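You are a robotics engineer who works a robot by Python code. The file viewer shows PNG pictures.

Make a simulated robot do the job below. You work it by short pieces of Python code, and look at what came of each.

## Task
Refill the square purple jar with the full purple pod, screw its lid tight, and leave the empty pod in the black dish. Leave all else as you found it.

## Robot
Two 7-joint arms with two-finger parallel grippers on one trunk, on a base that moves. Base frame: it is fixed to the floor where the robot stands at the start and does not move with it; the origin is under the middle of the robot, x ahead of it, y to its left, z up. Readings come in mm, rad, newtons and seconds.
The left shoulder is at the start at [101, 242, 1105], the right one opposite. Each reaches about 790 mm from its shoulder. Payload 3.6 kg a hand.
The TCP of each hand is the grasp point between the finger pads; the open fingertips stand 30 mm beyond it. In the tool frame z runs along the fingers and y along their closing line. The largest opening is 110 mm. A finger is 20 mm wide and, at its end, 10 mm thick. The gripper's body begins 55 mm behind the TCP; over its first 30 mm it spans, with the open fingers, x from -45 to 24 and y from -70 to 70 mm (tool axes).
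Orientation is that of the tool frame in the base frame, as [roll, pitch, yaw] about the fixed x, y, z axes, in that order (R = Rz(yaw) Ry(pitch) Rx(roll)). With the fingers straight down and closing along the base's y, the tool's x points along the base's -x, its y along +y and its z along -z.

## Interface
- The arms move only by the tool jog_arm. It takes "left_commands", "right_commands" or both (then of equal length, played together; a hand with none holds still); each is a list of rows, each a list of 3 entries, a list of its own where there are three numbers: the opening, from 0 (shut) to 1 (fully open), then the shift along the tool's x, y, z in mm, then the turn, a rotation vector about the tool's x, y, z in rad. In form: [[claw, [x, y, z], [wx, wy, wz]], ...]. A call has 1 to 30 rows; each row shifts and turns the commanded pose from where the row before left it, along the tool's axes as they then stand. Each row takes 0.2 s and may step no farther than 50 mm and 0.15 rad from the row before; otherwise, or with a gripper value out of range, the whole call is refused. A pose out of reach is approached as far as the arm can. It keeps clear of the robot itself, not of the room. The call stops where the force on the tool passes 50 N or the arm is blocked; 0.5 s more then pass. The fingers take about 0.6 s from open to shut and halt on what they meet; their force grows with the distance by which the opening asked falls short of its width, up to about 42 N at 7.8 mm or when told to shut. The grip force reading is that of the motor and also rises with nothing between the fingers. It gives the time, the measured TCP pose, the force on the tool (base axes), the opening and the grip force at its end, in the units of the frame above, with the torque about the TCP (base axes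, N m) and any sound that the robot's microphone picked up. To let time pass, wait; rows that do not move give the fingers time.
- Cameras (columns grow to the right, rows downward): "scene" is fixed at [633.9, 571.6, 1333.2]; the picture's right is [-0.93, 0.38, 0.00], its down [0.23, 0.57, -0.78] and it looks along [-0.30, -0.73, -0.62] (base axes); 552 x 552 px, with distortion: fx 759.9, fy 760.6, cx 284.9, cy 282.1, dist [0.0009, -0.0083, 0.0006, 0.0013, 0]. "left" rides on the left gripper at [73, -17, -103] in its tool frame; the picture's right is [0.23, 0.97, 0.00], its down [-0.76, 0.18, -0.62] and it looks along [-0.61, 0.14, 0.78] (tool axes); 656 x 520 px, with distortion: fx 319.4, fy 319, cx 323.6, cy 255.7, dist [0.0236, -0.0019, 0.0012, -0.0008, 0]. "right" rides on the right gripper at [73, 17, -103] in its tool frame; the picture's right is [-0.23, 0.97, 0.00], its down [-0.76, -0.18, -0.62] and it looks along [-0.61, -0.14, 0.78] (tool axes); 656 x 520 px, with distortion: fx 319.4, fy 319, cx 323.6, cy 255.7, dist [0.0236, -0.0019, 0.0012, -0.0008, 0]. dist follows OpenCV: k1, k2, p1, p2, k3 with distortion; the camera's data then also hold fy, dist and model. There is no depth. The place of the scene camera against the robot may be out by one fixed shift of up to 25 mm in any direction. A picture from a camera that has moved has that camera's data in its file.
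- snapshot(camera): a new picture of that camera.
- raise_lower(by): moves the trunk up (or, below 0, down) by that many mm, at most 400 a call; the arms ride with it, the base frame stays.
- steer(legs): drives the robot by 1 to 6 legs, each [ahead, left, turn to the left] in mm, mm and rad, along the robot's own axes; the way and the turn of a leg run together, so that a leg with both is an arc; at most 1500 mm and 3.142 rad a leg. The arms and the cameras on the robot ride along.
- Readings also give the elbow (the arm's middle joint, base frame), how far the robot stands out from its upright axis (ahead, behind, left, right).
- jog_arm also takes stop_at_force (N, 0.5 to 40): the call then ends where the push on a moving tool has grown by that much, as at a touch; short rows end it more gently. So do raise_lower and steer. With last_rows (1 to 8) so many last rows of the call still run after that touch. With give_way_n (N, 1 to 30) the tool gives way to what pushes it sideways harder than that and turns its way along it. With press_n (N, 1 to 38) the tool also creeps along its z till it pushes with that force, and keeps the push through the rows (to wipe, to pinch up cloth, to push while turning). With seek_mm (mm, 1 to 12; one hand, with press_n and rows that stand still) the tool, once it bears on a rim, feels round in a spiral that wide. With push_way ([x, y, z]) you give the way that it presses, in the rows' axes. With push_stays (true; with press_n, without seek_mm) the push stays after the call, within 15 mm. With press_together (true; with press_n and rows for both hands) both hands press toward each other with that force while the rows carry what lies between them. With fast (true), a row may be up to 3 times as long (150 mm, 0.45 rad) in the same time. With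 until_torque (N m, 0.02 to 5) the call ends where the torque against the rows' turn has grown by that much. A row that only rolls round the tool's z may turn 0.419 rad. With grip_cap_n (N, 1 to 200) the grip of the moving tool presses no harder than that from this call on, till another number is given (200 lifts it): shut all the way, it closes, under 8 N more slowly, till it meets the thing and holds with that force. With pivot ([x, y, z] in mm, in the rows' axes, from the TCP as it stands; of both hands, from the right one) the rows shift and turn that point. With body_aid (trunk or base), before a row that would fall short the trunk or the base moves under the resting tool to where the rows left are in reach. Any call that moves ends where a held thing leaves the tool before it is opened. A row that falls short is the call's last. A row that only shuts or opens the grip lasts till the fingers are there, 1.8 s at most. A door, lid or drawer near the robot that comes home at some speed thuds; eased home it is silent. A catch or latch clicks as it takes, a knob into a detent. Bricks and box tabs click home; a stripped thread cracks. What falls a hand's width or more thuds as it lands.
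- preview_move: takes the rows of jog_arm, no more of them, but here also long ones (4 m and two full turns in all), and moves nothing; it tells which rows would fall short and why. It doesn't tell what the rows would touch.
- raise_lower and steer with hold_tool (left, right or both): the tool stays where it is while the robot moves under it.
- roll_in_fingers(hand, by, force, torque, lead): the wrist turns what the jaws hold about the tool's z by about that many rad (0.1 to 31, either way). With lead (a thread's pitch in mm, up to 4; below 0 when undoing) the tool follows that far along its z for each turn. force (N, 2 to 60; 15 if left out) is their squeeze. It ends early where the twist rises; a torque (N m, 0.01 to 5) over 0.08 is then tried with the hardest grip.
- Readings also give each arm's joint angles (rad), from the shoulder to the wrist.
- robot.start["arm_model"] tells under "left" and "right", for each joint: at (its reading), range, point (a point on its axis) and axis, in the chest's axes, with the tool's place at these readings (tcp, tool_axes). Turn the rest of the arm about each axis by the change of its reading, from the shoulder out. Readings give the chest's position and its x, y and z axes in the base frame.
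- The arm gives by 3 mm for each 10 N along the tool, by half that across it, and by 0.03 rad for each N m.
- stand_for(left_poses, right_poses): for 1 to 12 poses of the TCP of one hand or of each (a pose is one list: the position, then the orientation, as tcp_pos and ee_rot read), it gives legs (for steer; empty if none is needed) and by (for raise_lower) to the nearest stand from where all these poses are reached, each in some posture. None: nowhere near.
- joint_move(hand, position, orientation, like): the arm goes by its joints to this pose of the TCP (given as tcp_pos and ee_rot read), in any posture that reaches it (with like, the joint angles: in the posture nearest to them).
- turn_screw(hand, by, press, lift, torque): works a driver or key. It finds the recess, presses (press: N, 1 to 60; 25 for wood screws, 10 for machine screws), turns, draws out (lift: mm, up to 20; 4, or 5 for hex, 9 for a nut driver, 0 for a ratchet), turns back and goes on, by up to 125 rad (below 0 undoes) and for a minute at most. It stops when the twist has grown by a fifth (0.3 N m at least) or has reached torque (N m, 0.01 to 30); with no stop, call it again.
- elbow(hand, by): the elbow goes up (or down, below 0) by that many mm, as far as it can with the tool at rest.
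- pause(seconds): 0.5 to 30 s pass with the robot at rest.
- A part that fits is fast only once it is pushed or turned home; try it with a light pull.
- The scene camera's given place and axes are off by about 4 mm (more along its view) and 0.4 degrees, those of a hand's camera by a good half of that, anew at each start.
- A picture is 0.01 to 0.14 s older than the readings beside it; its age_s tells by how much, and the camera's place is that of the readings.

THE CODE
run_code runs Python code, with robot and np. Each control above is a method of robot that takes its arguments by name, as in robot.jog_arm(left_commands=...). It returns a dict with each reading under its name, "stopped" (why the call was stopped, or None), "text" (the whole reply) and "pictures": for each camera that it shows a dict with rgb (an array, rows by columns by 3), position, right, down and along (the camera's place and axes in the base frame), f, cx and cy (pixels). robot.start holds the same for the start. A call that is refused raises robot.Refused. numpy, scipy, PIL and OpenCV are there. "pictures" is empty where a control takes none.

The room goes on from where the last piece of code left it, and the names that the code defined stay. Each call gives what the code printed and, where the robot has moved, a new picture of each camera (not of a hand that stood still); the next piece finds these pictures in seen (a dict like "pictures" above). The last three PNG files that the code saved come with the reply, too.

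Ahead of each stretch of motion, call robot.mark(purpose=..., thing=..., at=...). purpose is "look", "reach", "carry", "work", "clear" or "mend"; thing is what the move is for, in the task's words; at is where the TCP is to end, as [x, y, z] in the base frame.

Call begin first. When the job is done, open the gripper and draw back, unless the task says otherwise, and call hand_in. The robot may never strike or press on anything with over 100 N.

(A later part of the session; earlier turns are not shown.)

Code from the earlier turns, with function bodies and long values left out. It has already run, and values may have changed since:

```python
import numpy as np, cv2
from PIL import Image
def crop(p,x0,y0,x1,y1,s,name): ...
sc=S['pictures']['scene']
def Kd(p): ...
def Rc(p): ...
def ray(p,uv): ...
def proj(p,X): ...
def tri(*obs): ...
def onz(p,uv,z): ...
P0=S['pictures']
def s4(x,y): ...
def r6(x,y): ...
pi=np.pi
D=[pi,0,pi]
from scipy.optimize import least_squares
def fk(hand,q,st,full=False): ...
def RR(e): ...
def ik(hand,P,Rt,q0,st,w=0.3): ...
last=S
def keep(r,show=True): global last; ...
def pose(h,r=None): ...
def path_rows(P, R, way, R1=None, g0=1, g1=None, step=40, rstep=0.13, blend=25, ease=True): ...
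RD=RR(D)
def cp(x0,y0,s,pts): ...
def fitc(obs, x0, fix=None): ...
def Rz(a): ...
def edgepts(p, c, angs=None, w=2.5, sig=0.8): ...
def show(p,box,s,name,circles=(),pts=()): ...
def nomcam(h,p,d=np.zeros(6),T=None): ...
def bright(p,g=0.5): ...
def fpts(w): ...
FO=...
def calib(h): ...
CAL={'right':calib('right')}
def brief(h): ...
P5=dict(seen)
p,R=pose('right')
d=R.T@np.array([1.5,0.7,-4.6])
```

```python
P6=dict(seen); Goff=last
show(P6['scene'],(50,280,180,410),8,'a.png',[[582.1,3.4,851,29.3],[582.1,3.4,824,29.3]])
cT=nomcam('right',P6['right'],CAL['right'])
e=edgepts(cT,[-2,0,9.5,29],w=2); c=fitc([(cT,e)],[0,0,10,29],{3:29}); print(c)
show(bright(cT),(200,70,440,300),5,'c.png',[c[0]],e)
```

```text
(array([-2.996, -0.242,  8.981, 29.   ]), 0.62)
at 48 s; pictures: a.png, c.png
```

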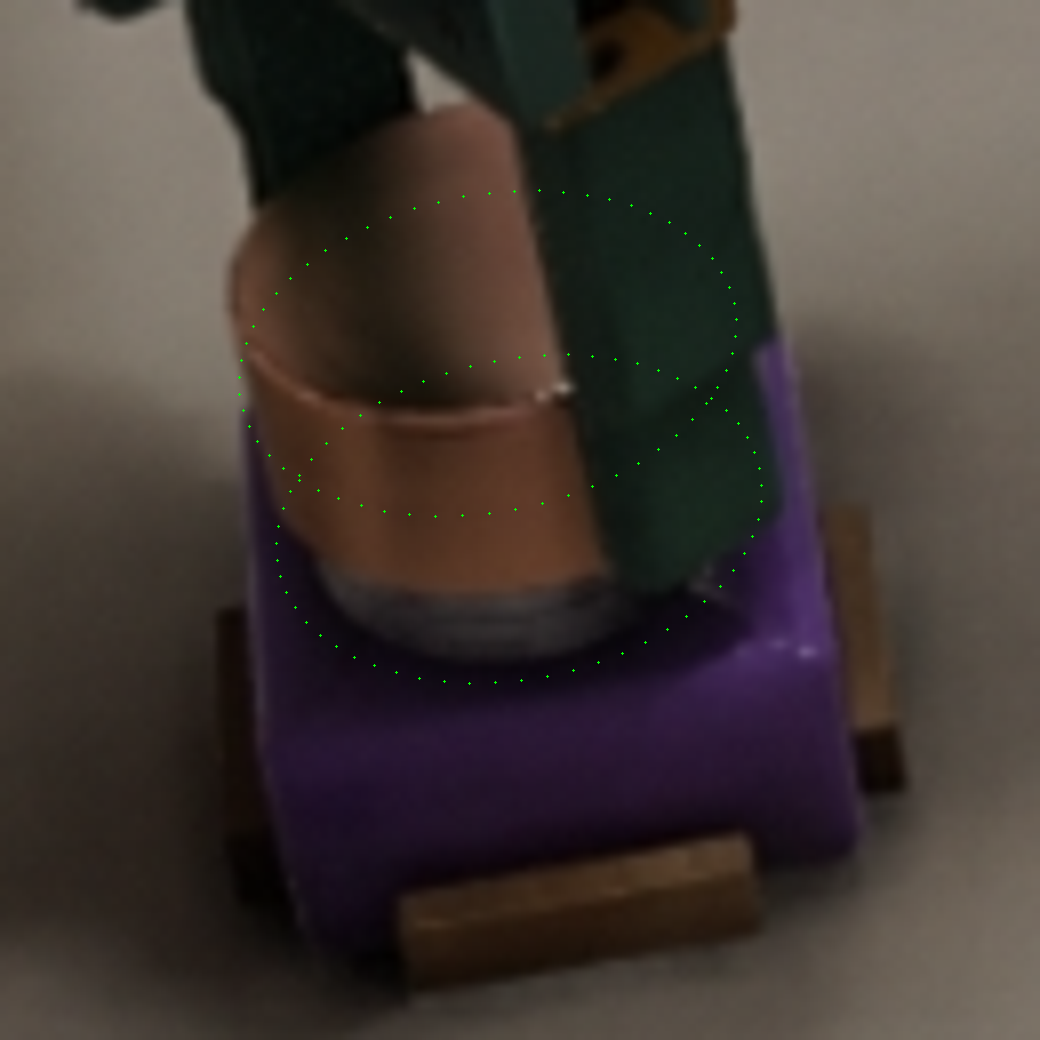

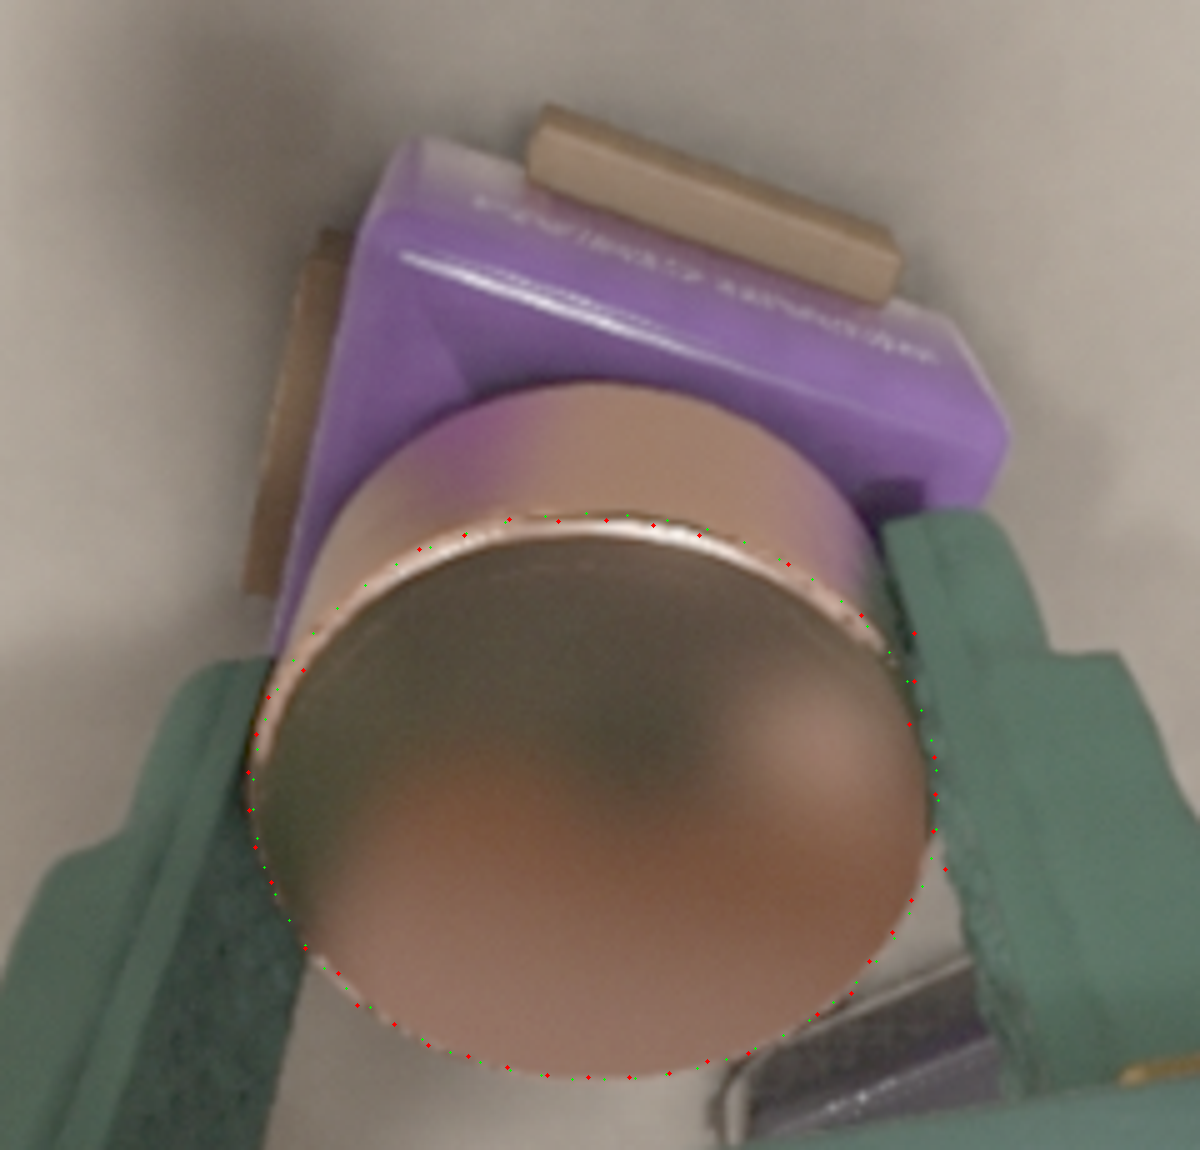

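```python
p,R=pose('right'); Poff,Roff=p.copy(),R.copy()
Ppark=np.array([560,-190,920.])
robot.mark(purpose='carry',thing='lid of the square purple jar',at=Ppark.tolist())
keep(robot.jog_arm(right_commands=path_rows(p,R,[[p[0],p[1],920],Ppark],None,0,0,step=30,blend=22)),False); brief('right')
if not last['stopped']:
    robot.mark(purpose='reach',thing='empty pod',at=[581,7,925])
    try:
        keep(robot.joint_move(hand='left',position=[581,7,925],orientation=D,like=[2.03,0.21,-1.80,1.65,-1.85,1.64,-2.24]))
    except robot.Refused as e: print('refused',e)
```

```text
None {'right_tcp_pos': [557.9, -189.9, 919.6], 'right_ee_rot': [3.128, -0.008, -2.742], 'right_wrist_force': [-1.1, 0.3, -0.4], 'right_moment': [0.01, 0.02, 0.03], 'right_grip_width': 56.2, 'right_grip_force': 25.1, 'right_joint angles': [2.241, 0.752, -2.087, 2.046, -1.784, 1.482, -2.794], "right joints allow a turn about the tool's z of": [6.283, -0.175]} ['time: 51.0']
time: 55.9
left_tcp_pos: [580.8, 7.1, 924.8]
left_ee_rot: [3.141, -0.002, -3.141]
left_wrist_force: [-0.2, 0.1, -0.2]
left_moment: [0.02, 0.0, -0.02]
left_grip_width: 110.3
left_grip_force: 0.1
left_joint angles: [2.03, 0.215, -1.815, 1.665, -1.845, 1.627, -2.229]
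left_elbow: [502.2, 280.6, 1170.7]
right_tcp_pos: [558.4, -190.3, 920.0]
right_ee_rot: [3.129, -0.008, -2.741]
right_wrist_force: [-0.4, -1.0, 0.3]
right_moment: [0.03, -0.01, -0.01]
right_grip_width: 56.2
right_grip_force: 24.7
right_joint angles: [2.239, 0.752, -2.087, 2.044, -1.782, 1.482, -2.796]
right_elbow: [428.7, -437.4, 1195.9]
trunk travel left (down, up): [-222.0, 541.0]
robot x, y, heading: [102.9, -2.7, 0.0]
stands out: [541.0, 291.0, 341.0, 510.0]
chest position: [181.2, -0.1, 1109.2]
chest axes: [[0.974, 0.0017, -0.2266], [-0.0017, 1.0, 0.0001], [0.2266, 0.0003, 0.974]]
at 56 s; pictures: scene, right, left
```

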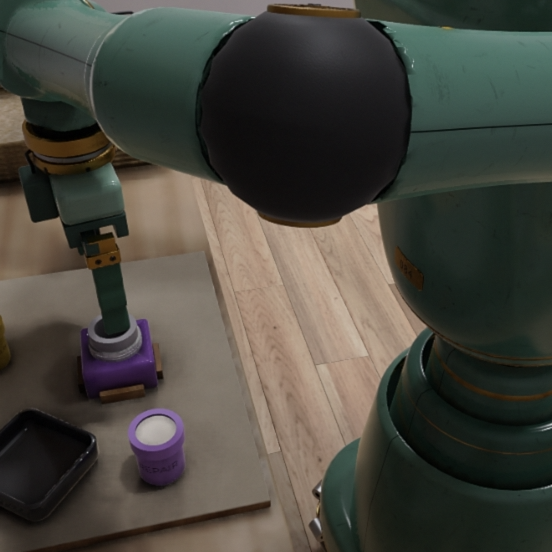

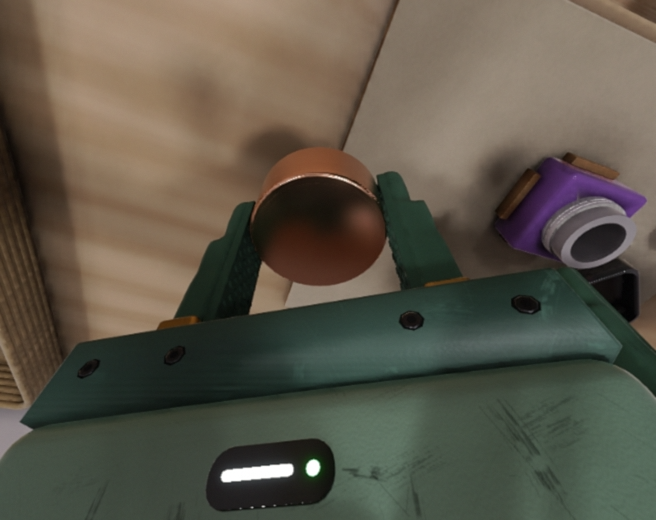

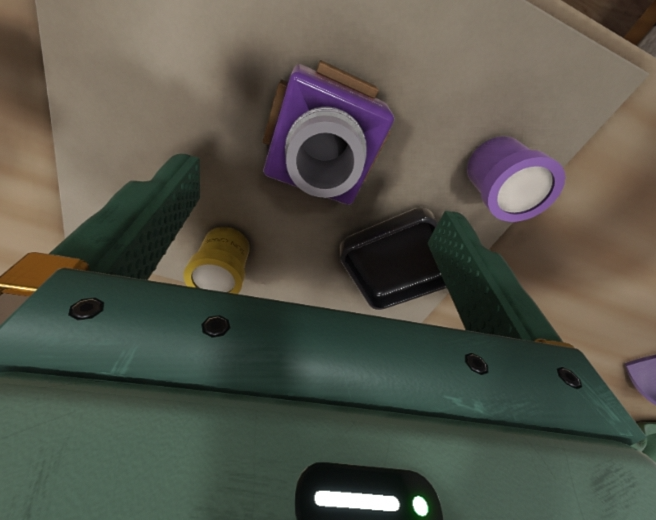

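```python
P7=dict(seen); G7=last
a=np.asarray(sc['rgb'])[240:552,0:290]; b=np.asarray(P7['scene']['rgb'])[240:552,0:290]
Image.fromarray(np.hstack([a,b]).astype(np.uint8)).resize((1740,936),Image.BICUBIC).save('a.png')
show(bright(P7['left'],0.7),(250,55,410,215),7,'b.png')
c=nomcam('left',P7['left']); show(bright(c),(130,125,590,335),3,'c.png',pts=proj(c,fpts(110)))
```

```text
at 56 s; pictures: a.png, b.png, c.png
```

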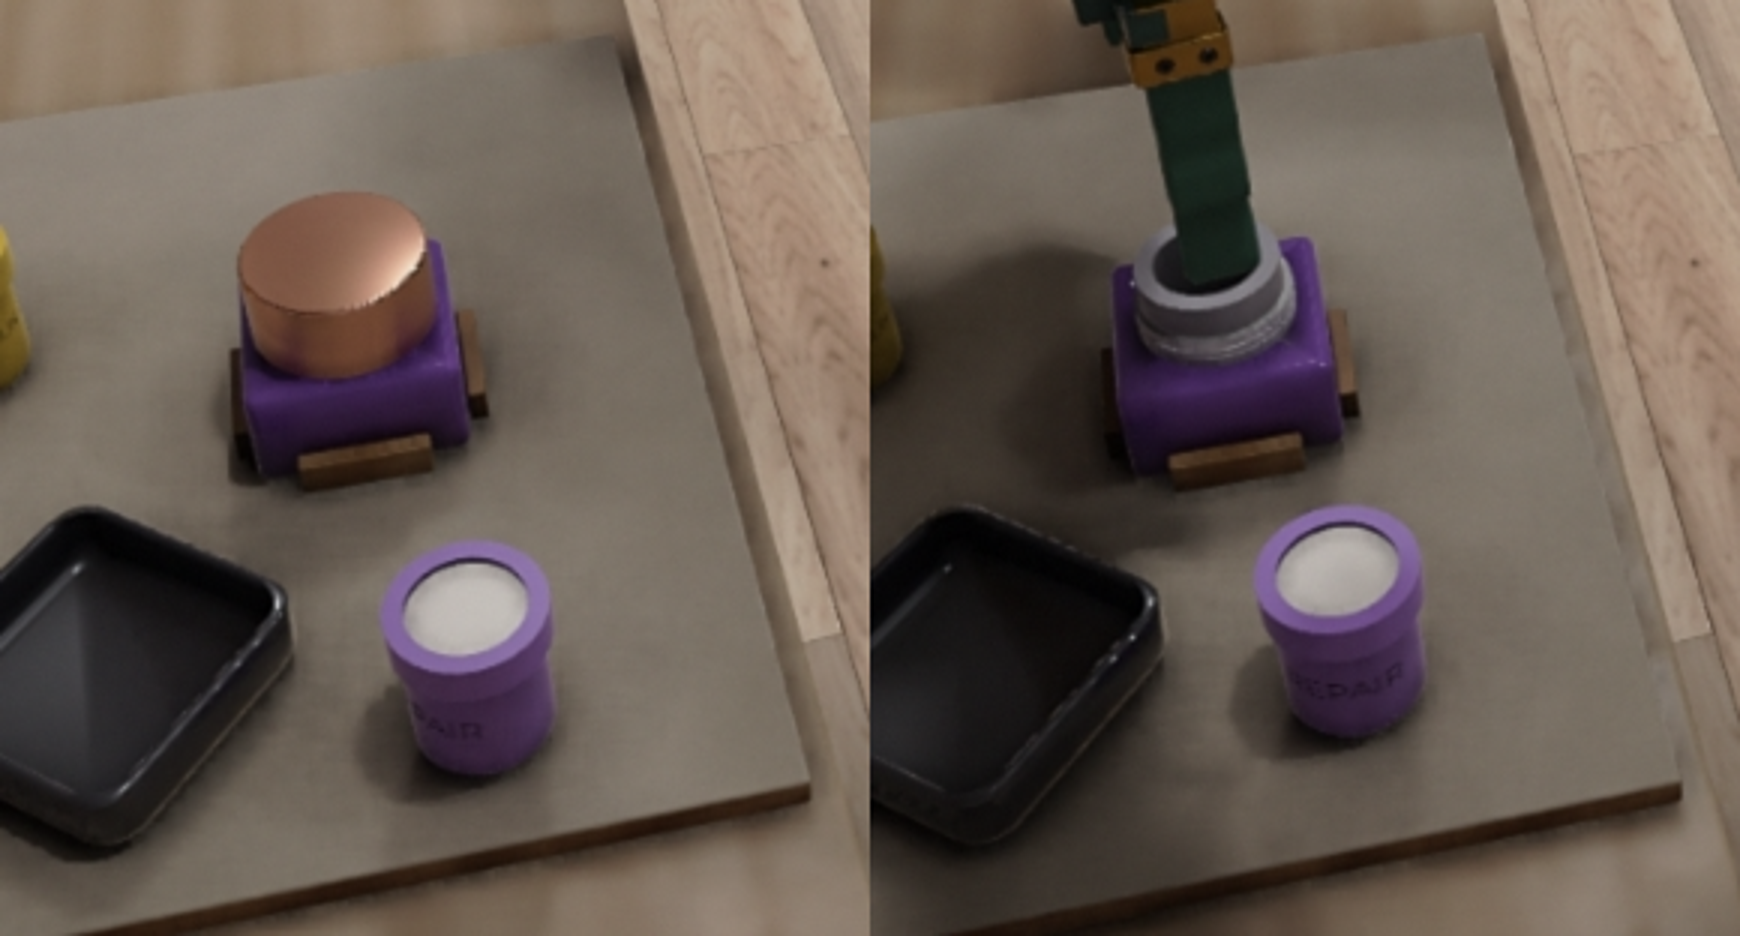

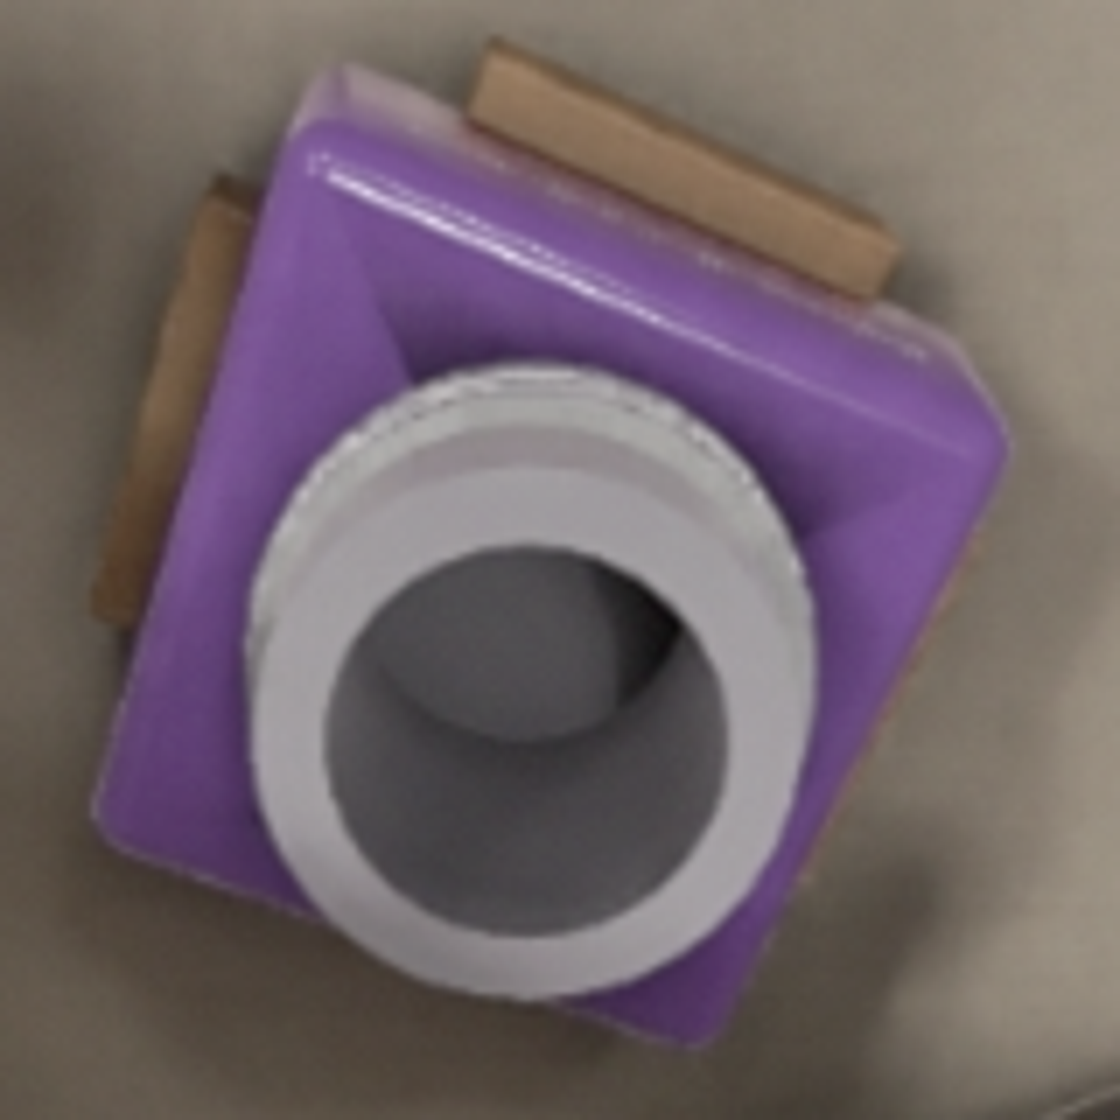

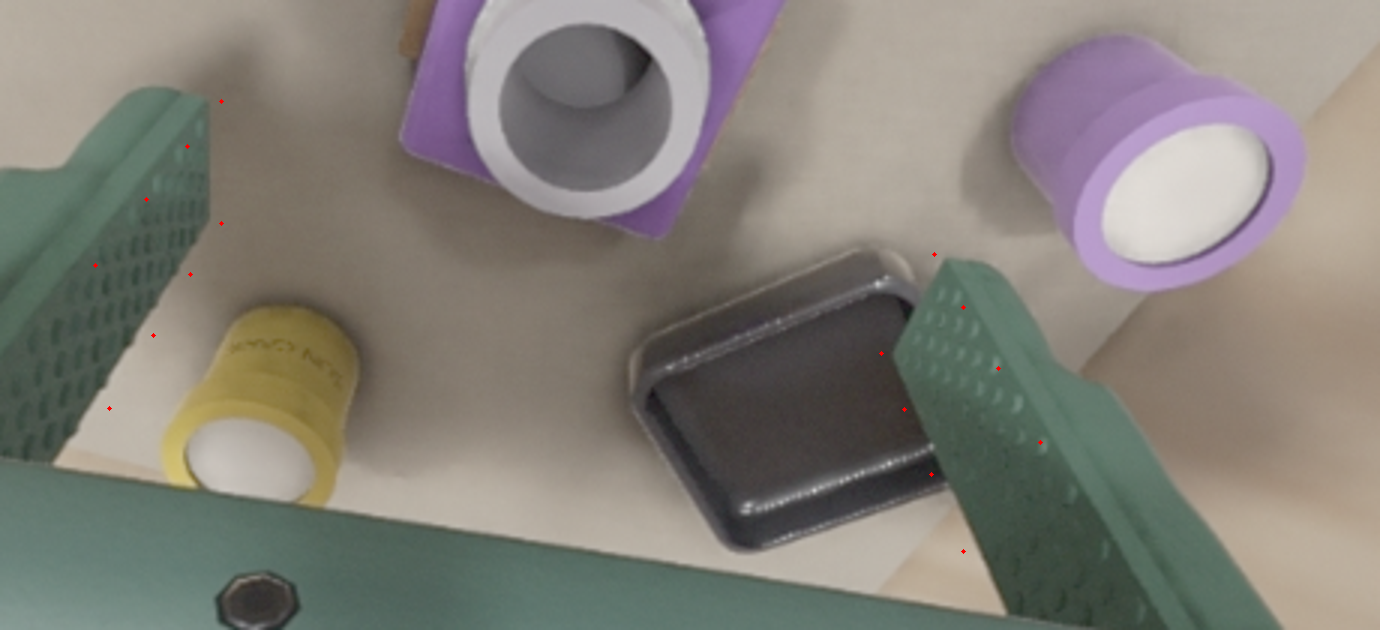

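```python
FO['left']=[(110.2,sy,sx,cp(130,125,3,[uv])[0]) for sy,sx,uv in [(-1,1,(209,97)),(-1,-1,(210,221)),(1,1,(945,259)),(1,-1,(893,356))]]
def calib(h):
    al=nomcam(h,P0[h])['along']
    def f(x):
        c=nomcam(h,P0[h],x[:6])
        r=[(proj(c,[sx*x[6],sy*w/2,x[7]])[0]-uv)/0.4 for w,sy,sx,uv in FO[h]]
        t=x[:3]-0.5*al*(al@x[:3])
        return np.r_[np.ravel(r),t/2,x[3:6]/0.004,(x[7]-29.7)/0.3,(x[6]-9.4)/0.3]
    s=least_squares(f,np.r_[np.zeros(6),9.5,30],x_scale=[1,1,1,.003,.003,.003,1,1]); print(s.x,np.round(s.fun*0.4,1)); return s.x[:6]
CAL['left']=calib('left')
cL=nomcam('left',P7['left'],CAL['left'],pose('left')); cR=nomcam('right',P7['right'],CAL['right'],pose('right'))
eo=cp(250,55,7,[(530,466),(400,497),(300,580),(253,720),(280,845),(370,950),(520,1000),(660,962),(760,870),(803,730),(770,600),(670,505)])
ei=cp(250,55,7,[(530,545),(420,578),(345,655),(325,745),(360,852),(440,920),(530,938),(630,910),(705,830),(729,740),(700,642),(625,568)])
for z in (843,846,849): print(z,fitc([(cL,eo)],[581,7,846,23],{2:z}),fitc([(cL,ei)],[581,7,846,17],{2:z}))
po=cp(130,125,3,[(1225,96),(1160,112),(1100,162),(1073,225),(1090,270),(1145,291),(1220,272),(1285,215),(1306,155),(1280,108)])
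for z in (833,836,839): print('pod',z,fitc([(cL,po)],[581,130,846,23],{2:z}))
for uv in ((634,395),(740,550),(885,277)): print('dish',[onz(cL,cp(130,125,3,[uv])[0],z) for z in (804,808)])
show(bright(cR,0.7),(480,140,656,290),6,'a.png',[[581,7,846,23.2],[581,7,846,17.1]])
show(bright(P7['scene'],0.7),(60,300,200,500),6,'b.png')
```

```text
[-2.44   0.356  3.753  0.001  0.001 -0.002  9.624 29.675] [-0.   0.4  0.  -0.3  0.2 -0.2 -0.2  0.1 -0.2  0.   0.4  0.1  0.1 -0.2 -0.   0.3]
843 (array([581.548,   7.94 , 843.   ,  22.916]), 0.14) (array([581.634,   7.887, 843.   ,  16.904]), 0.09)
846 (array([580.371,   7.648, 846.   ,  22.537]), 0.13) (array([580.455,   7.597, 846.   ,  16.624]), 0.09)
849 (array([579.194,   7.357, 849.   ,  22.157]), 0.13) (array([579.276,   7.307, 849.   ,  16.344]), 0.09)
pod 833 (array([575.039, 140.734, 833.   ,  23.287]), 0.19)
pod 836 (array([574.026, 138.374, 836.   ,  22.921]), 0.18)
pod 839 (array([573.012, 136.014, 839.   ,  22.556]), 0.18)
dish [array([677.154,  45.308, 804.   ]), array([674.126,  44.309, 808.   ])]
dish [array([733.289,  97.429, 804.   ]), array([729.24 ,  95.484, 808.   ])]
dish [array([622.878,  99.938, 804.   ]), array([620.836,  97.947, 808.   ])]
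at 56 s; pictures: a.png, b.png
```

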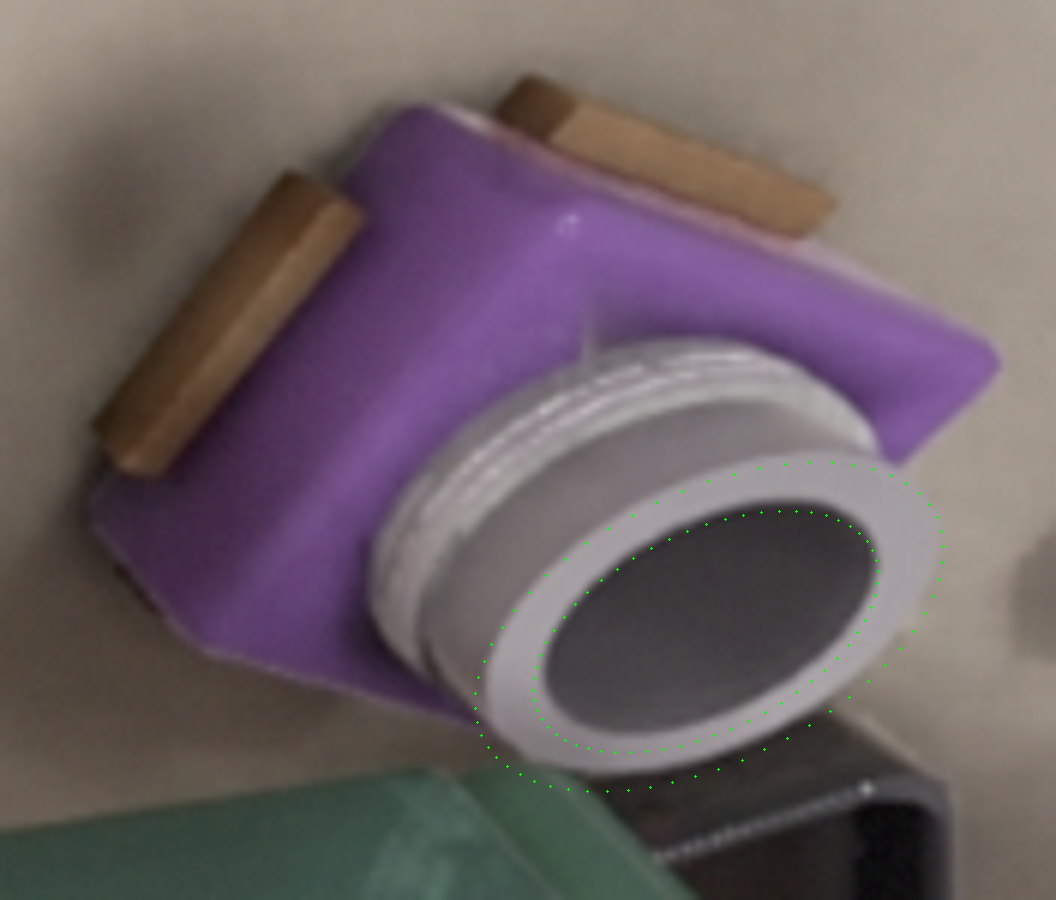

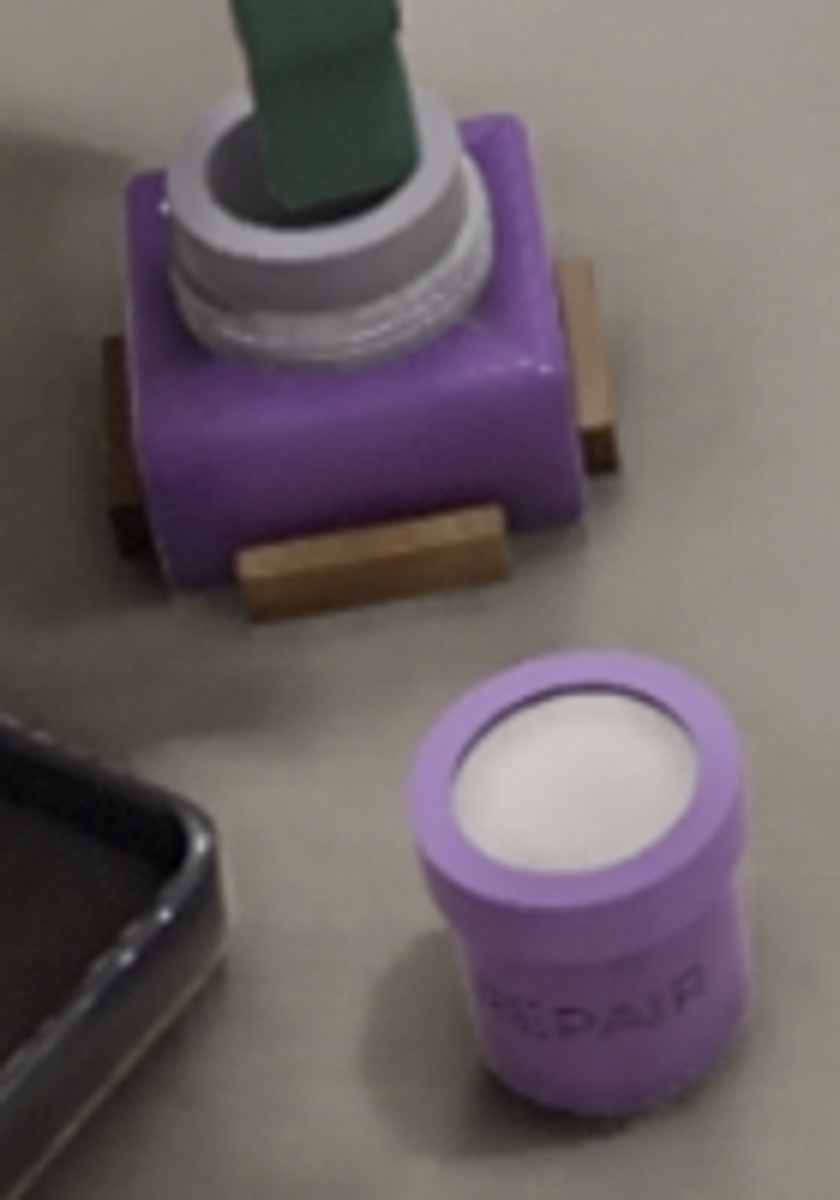

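```python
eiR=edgepts(cR,[580,7,846,16.7],w=2.5); eiL=edgepts(cL,[580.5,7.6,846,16.7],w=1.5)
print(fitc([(cR,eiR),(cL,eiL)],[581,7,846,17]))
eoS=cp(60,300,6,[(165,190),(185,130),(230,93),(430,97),(460,155),(435,210),(370,250),(280,262),(200,240)])
ebS=cp(60,300,6,[(185,275),(240,308),(310,313),(390,295),(450,250)])
nbS=cp(60,300,6,[(182,315),(240,355),(320,363),(400,343),(470,295)])
print(fitc([(cR,eiR),(cL,eiL)],[581,7,846,17]), fitc([(sc,eoS),(cL,eo)],[581,7,846,23]))
c=fitc([(sc,eoS)],[581,4,846,23],{1:3.4})[0]; print('scene-frame top',c)
print('collar bottom',fitc([(sc,ebS)],[581,4,835,23],{0:c[0],1:c[1],3:c[3]}),'neck foot',fitc([(sc,nbS)],[581,4,823,25],{0:c[0],1:c[1]}))
pS=edgepts(P7['scene'],[576,133,836,23.5],w=3); cpS=fitc([(sc,pS)],[576,133,836,23],{2:836}); print(cpS)
print('pod foot',fitc([(sc,cp(60,300,6,[(480,1050),(530,1097),(600,1113),(680,1095),(735,1045),(749,990)]))],[576,133,788,20],{0:cpS[0][0],1:cpS[0][1]}))
print('pod collar',fitc([(sc,cp(60,300,6,[(440,912),(500,952),(570,962),(650,945),(720,890)]))],[576,133,824,20],{0:cpS[0][0],1:cpS[0][1],3:cpS[0][3]}))
print('cleat',tri((cR,cp(480,140,6,[(580,97)])[0]),(cL,cp(250,55,7,[(492,52)])[0])),tri((cR,cp(480,140,6,[(835,203)])[0]),(cL,cp(250,55,7,[(903,248)])[0])))
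```

```text
(array([580.465,   7.826, 844.354,  16.63 ]), 0.48)
(array([580.465,   7.826, 844.354,  16.63 ]), 0.48) (array([580.712,   6.875, 848.484,  22.765]), 1.21)
scene-frame top [581.744   3.4   846.155  23.481]
collar bottom (array([581.744,   3.4  , 835.118,  23.481]), 0.35) neck foot (array([581.744,   3.4  , 826.836,  25.985]), 0.21)
(array([573.86 , 134.221, 836.   ,  23.362]), 0.11)
pod foot (array([573.86 , 134.221, 785.835,  20.283]), 0.38)
pod collar (array([573.86 , 134.221, 824.142,  23.362]), 0.12)
cleat (array([538.49 ,  -5.072, 796.698]), [0.6, 0.6]) (array([545.233,  34.975, 796.401]), [0.3, 0.3])
at 56 s; pictures: none, as the robot has not moved
```

```python
CL=np.array([581,7,925.])
def goL(way,g0,g1=None,step=40,blend=25,extra=(),**kw):
    global CL
    keep(robot.jog_arm(left_commands=path_rows(CL,RD,way,None,g0,g1,step=step,blend=blend)+list(extra),**kw),False); brief('left')
    CL=np.array(way[-1],float)
robot.mark(purpose='reach',thing='empty pod',at=[581,7.7,865])
goL([[581,7.7,865]],1,0.55,step=20)
```

```text
None {'left_tcp_pos': [579.1, 7.1, 864.6], 'left_ee_rot': [3.14, 0.002, -3.137], 'left_wrist_force': [0.2, -0.4, 0.2], 'left_moment': [0.01, 0.0, 0.0], 'left_grip_width': 60.0, 'left_grip_force': 0.2, 'left_joint angles': [1.922, 0.204, -1.874, 1.662, -1.922, 1.525, -2.159], "left joints allow a turn about the tool's z of": [0.873, -5.585]} ['time: 57.1']
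at 57 s; pictures: scene, left
```

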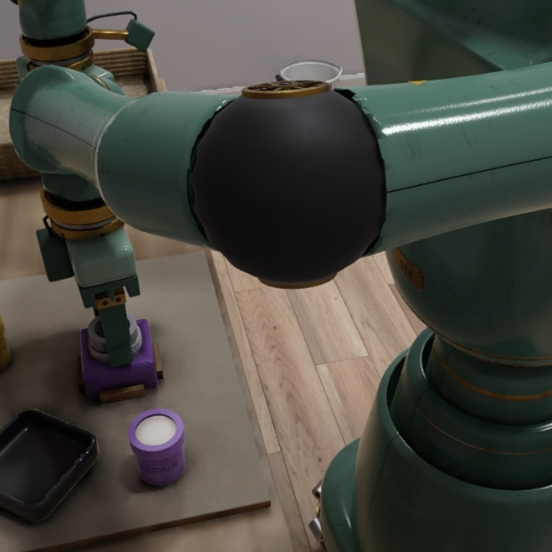

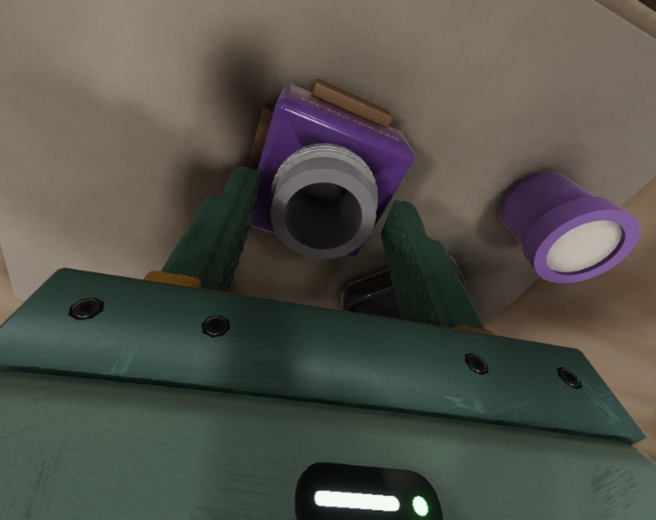

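```python
P8=dict(seen); G8=last
cT=nomcam('left',P8['left'],CAL['left'])
e1=edgepts(cT,[0,0,20.5,16.75],w=2.5); 
for z in (19,20.5,22): print(z,fitc([(cT,e1)],[0,0,20,17],{2:z}))
c=fitc([(cT,e1)],[0,0,20,17],{2:20.5})[0]
show(bright(cT,0.7),(200,70,440,300),5,'a.png',[c,[c[0],c[1],c[2],22.7],[c[0],c[1],c[2]+12,22.7]],e1)
show(bright(P8['scene'],0.7),(50,280,180,410),8,'b.png')
```

```text
19 (array([-0.695, -0.271, 19.   , 16.696]), 0.13)
20.5 (array([-1.599, -0.064, 20.5  , 16.908]), 0.13)
22 (array([-2.503,  0.144, 22.   , 17.12 ]), 0.13)
at 57 s; pictures: a.png, b.png
```

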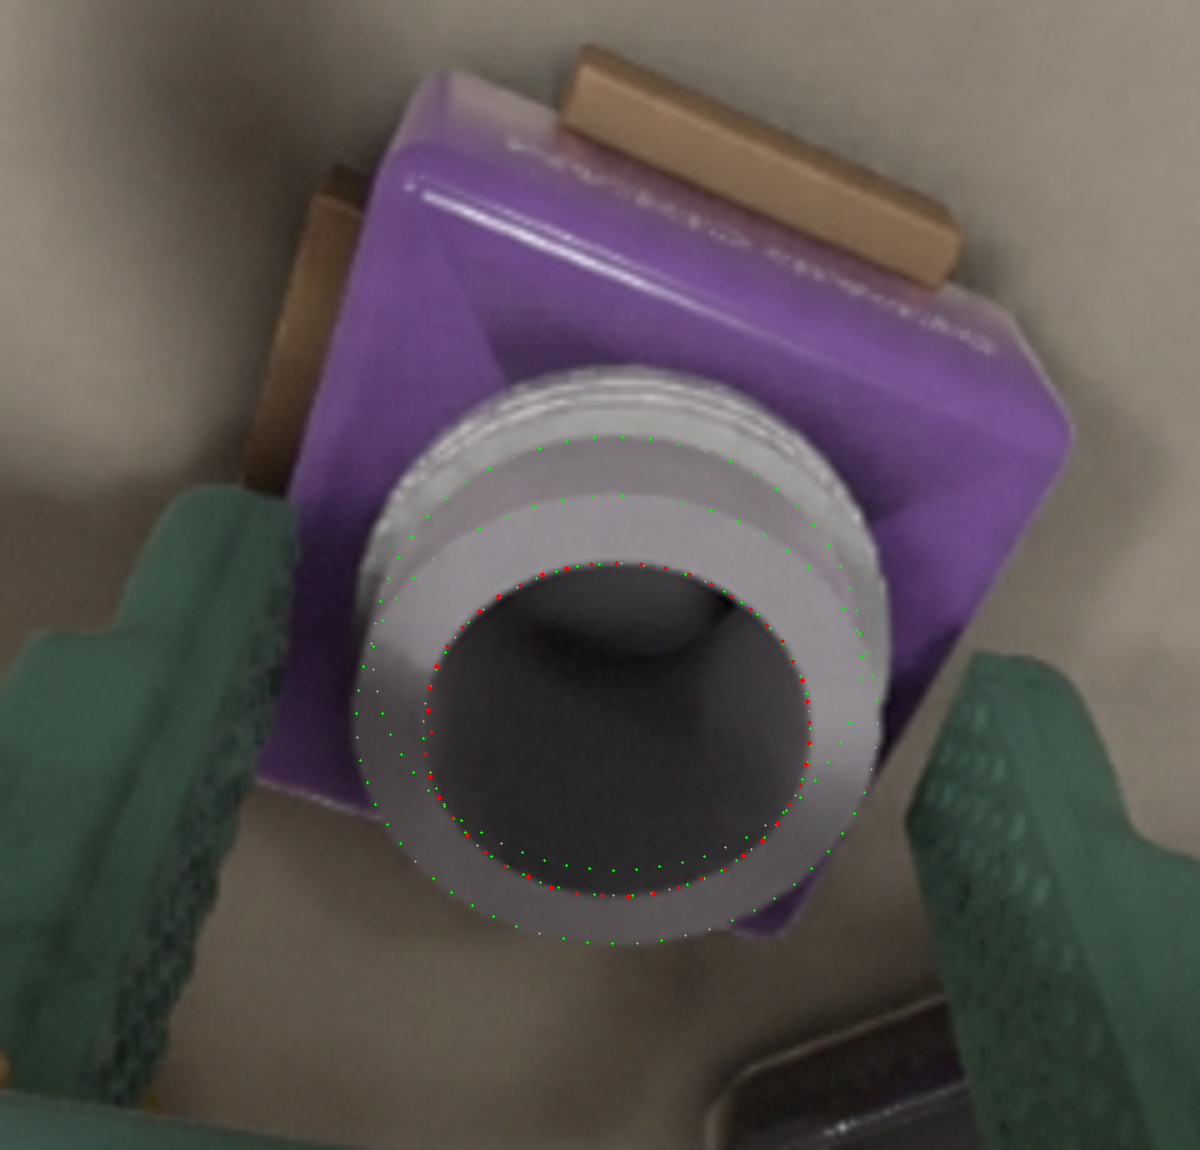

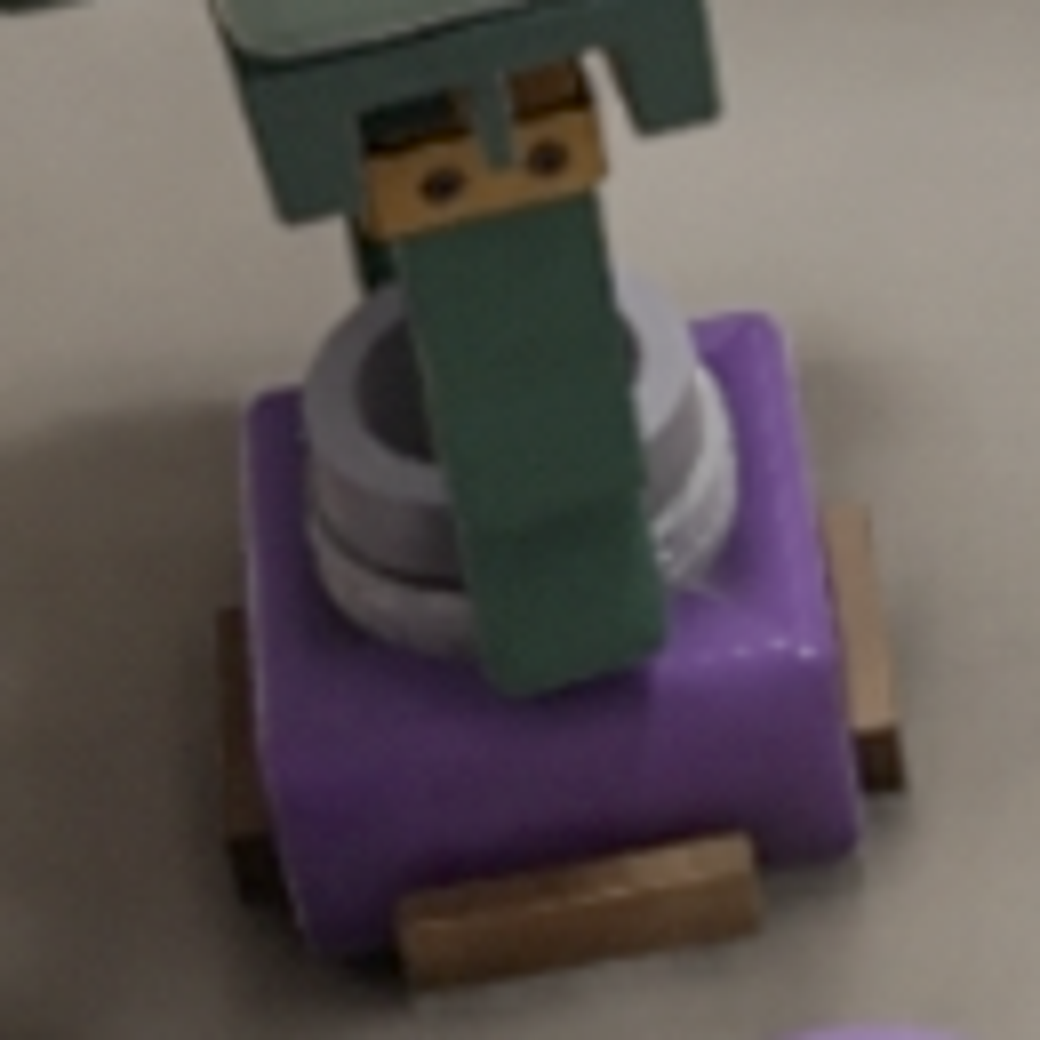

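```python
Z=[0,0,0]
keep(robot.jog_arm(left_commands=[[0.5,[-1,0,0],Z],[0,Z,Z],[0,Z,Z]],grip_cap_n=18),False); brief('left'); CL=CL+[1,0,0]
Gjar=last; CJ=CL.copy()
P9={'left':robot.snapshot(camera='left')['pictures']['left']}
if 42<last['left_grip_width']<47.5:
    robot.mark(purpose='carry',thing='empty pod',at=[582,7.7,915])
    goL([[582,7.7,915]],0,step=10,stop_at_force=3)
```

```text
None {'left_tcp_pos': [581.5, 9.0, 866.2], 'left_ee_rot': [3.138, 0.001, -3.135], 'left_wrist_force': [0.3, 2.1, 0.1], 'left_mean force': [0.14, 1.28, -0.21], 'left_moment': [0.04, -0.03, 0.17], 'left_grip_width': 47.8, 'left_grip_force': 14.7, 'left_joint angles': [1.922, 0.201, -1.876, 1.653, -1.918, 1.527, -2.164], "left joints allow a turn about the tool's z of": [0.873, -5.585]} ['time: 58.4']
at 58 s; pictures: scene, left
```

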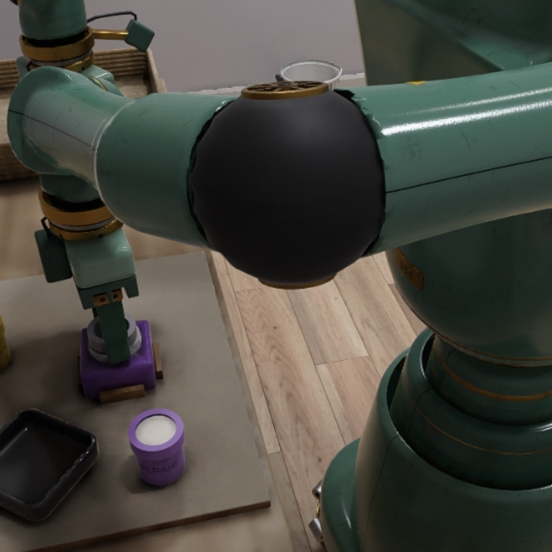

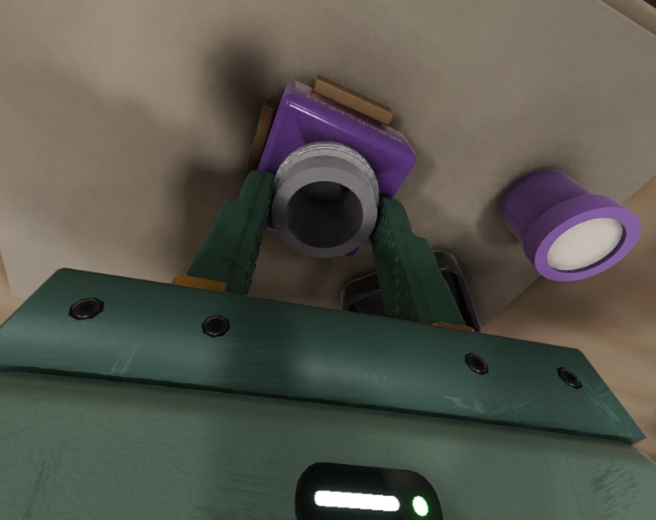

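```python
P9=dict(seen)
cT=nomcam('left',P9['left'],CAL['left'])
e1=edgepts(cT,[0,0,20.5,16.75],w=2.5); c=fitc([(cT,e1)],[0,0,20,17],{2:20.5})[0]; print(c)
show(bright(cT,0.6),(230,120,420,280),7,'a.png',[],proj(cT,[[x,y,z] for y in(-23.9,23.9) for x in (9.5,0,-9.5) for z in (29.7,)]))
show(bright(P9['scene'],0.6),(70,290,160,380),12,'b.png')
r=robot.snapshot(camera='right')['pictures']['right']; P9['right']=r
show(bright(r,0.6),(510,150,656,290),8,'c.png')
```

```text
[-0.806  0.241 20.5   16.854]
at 58 s; pictures: a.png, b.png, c.png
```

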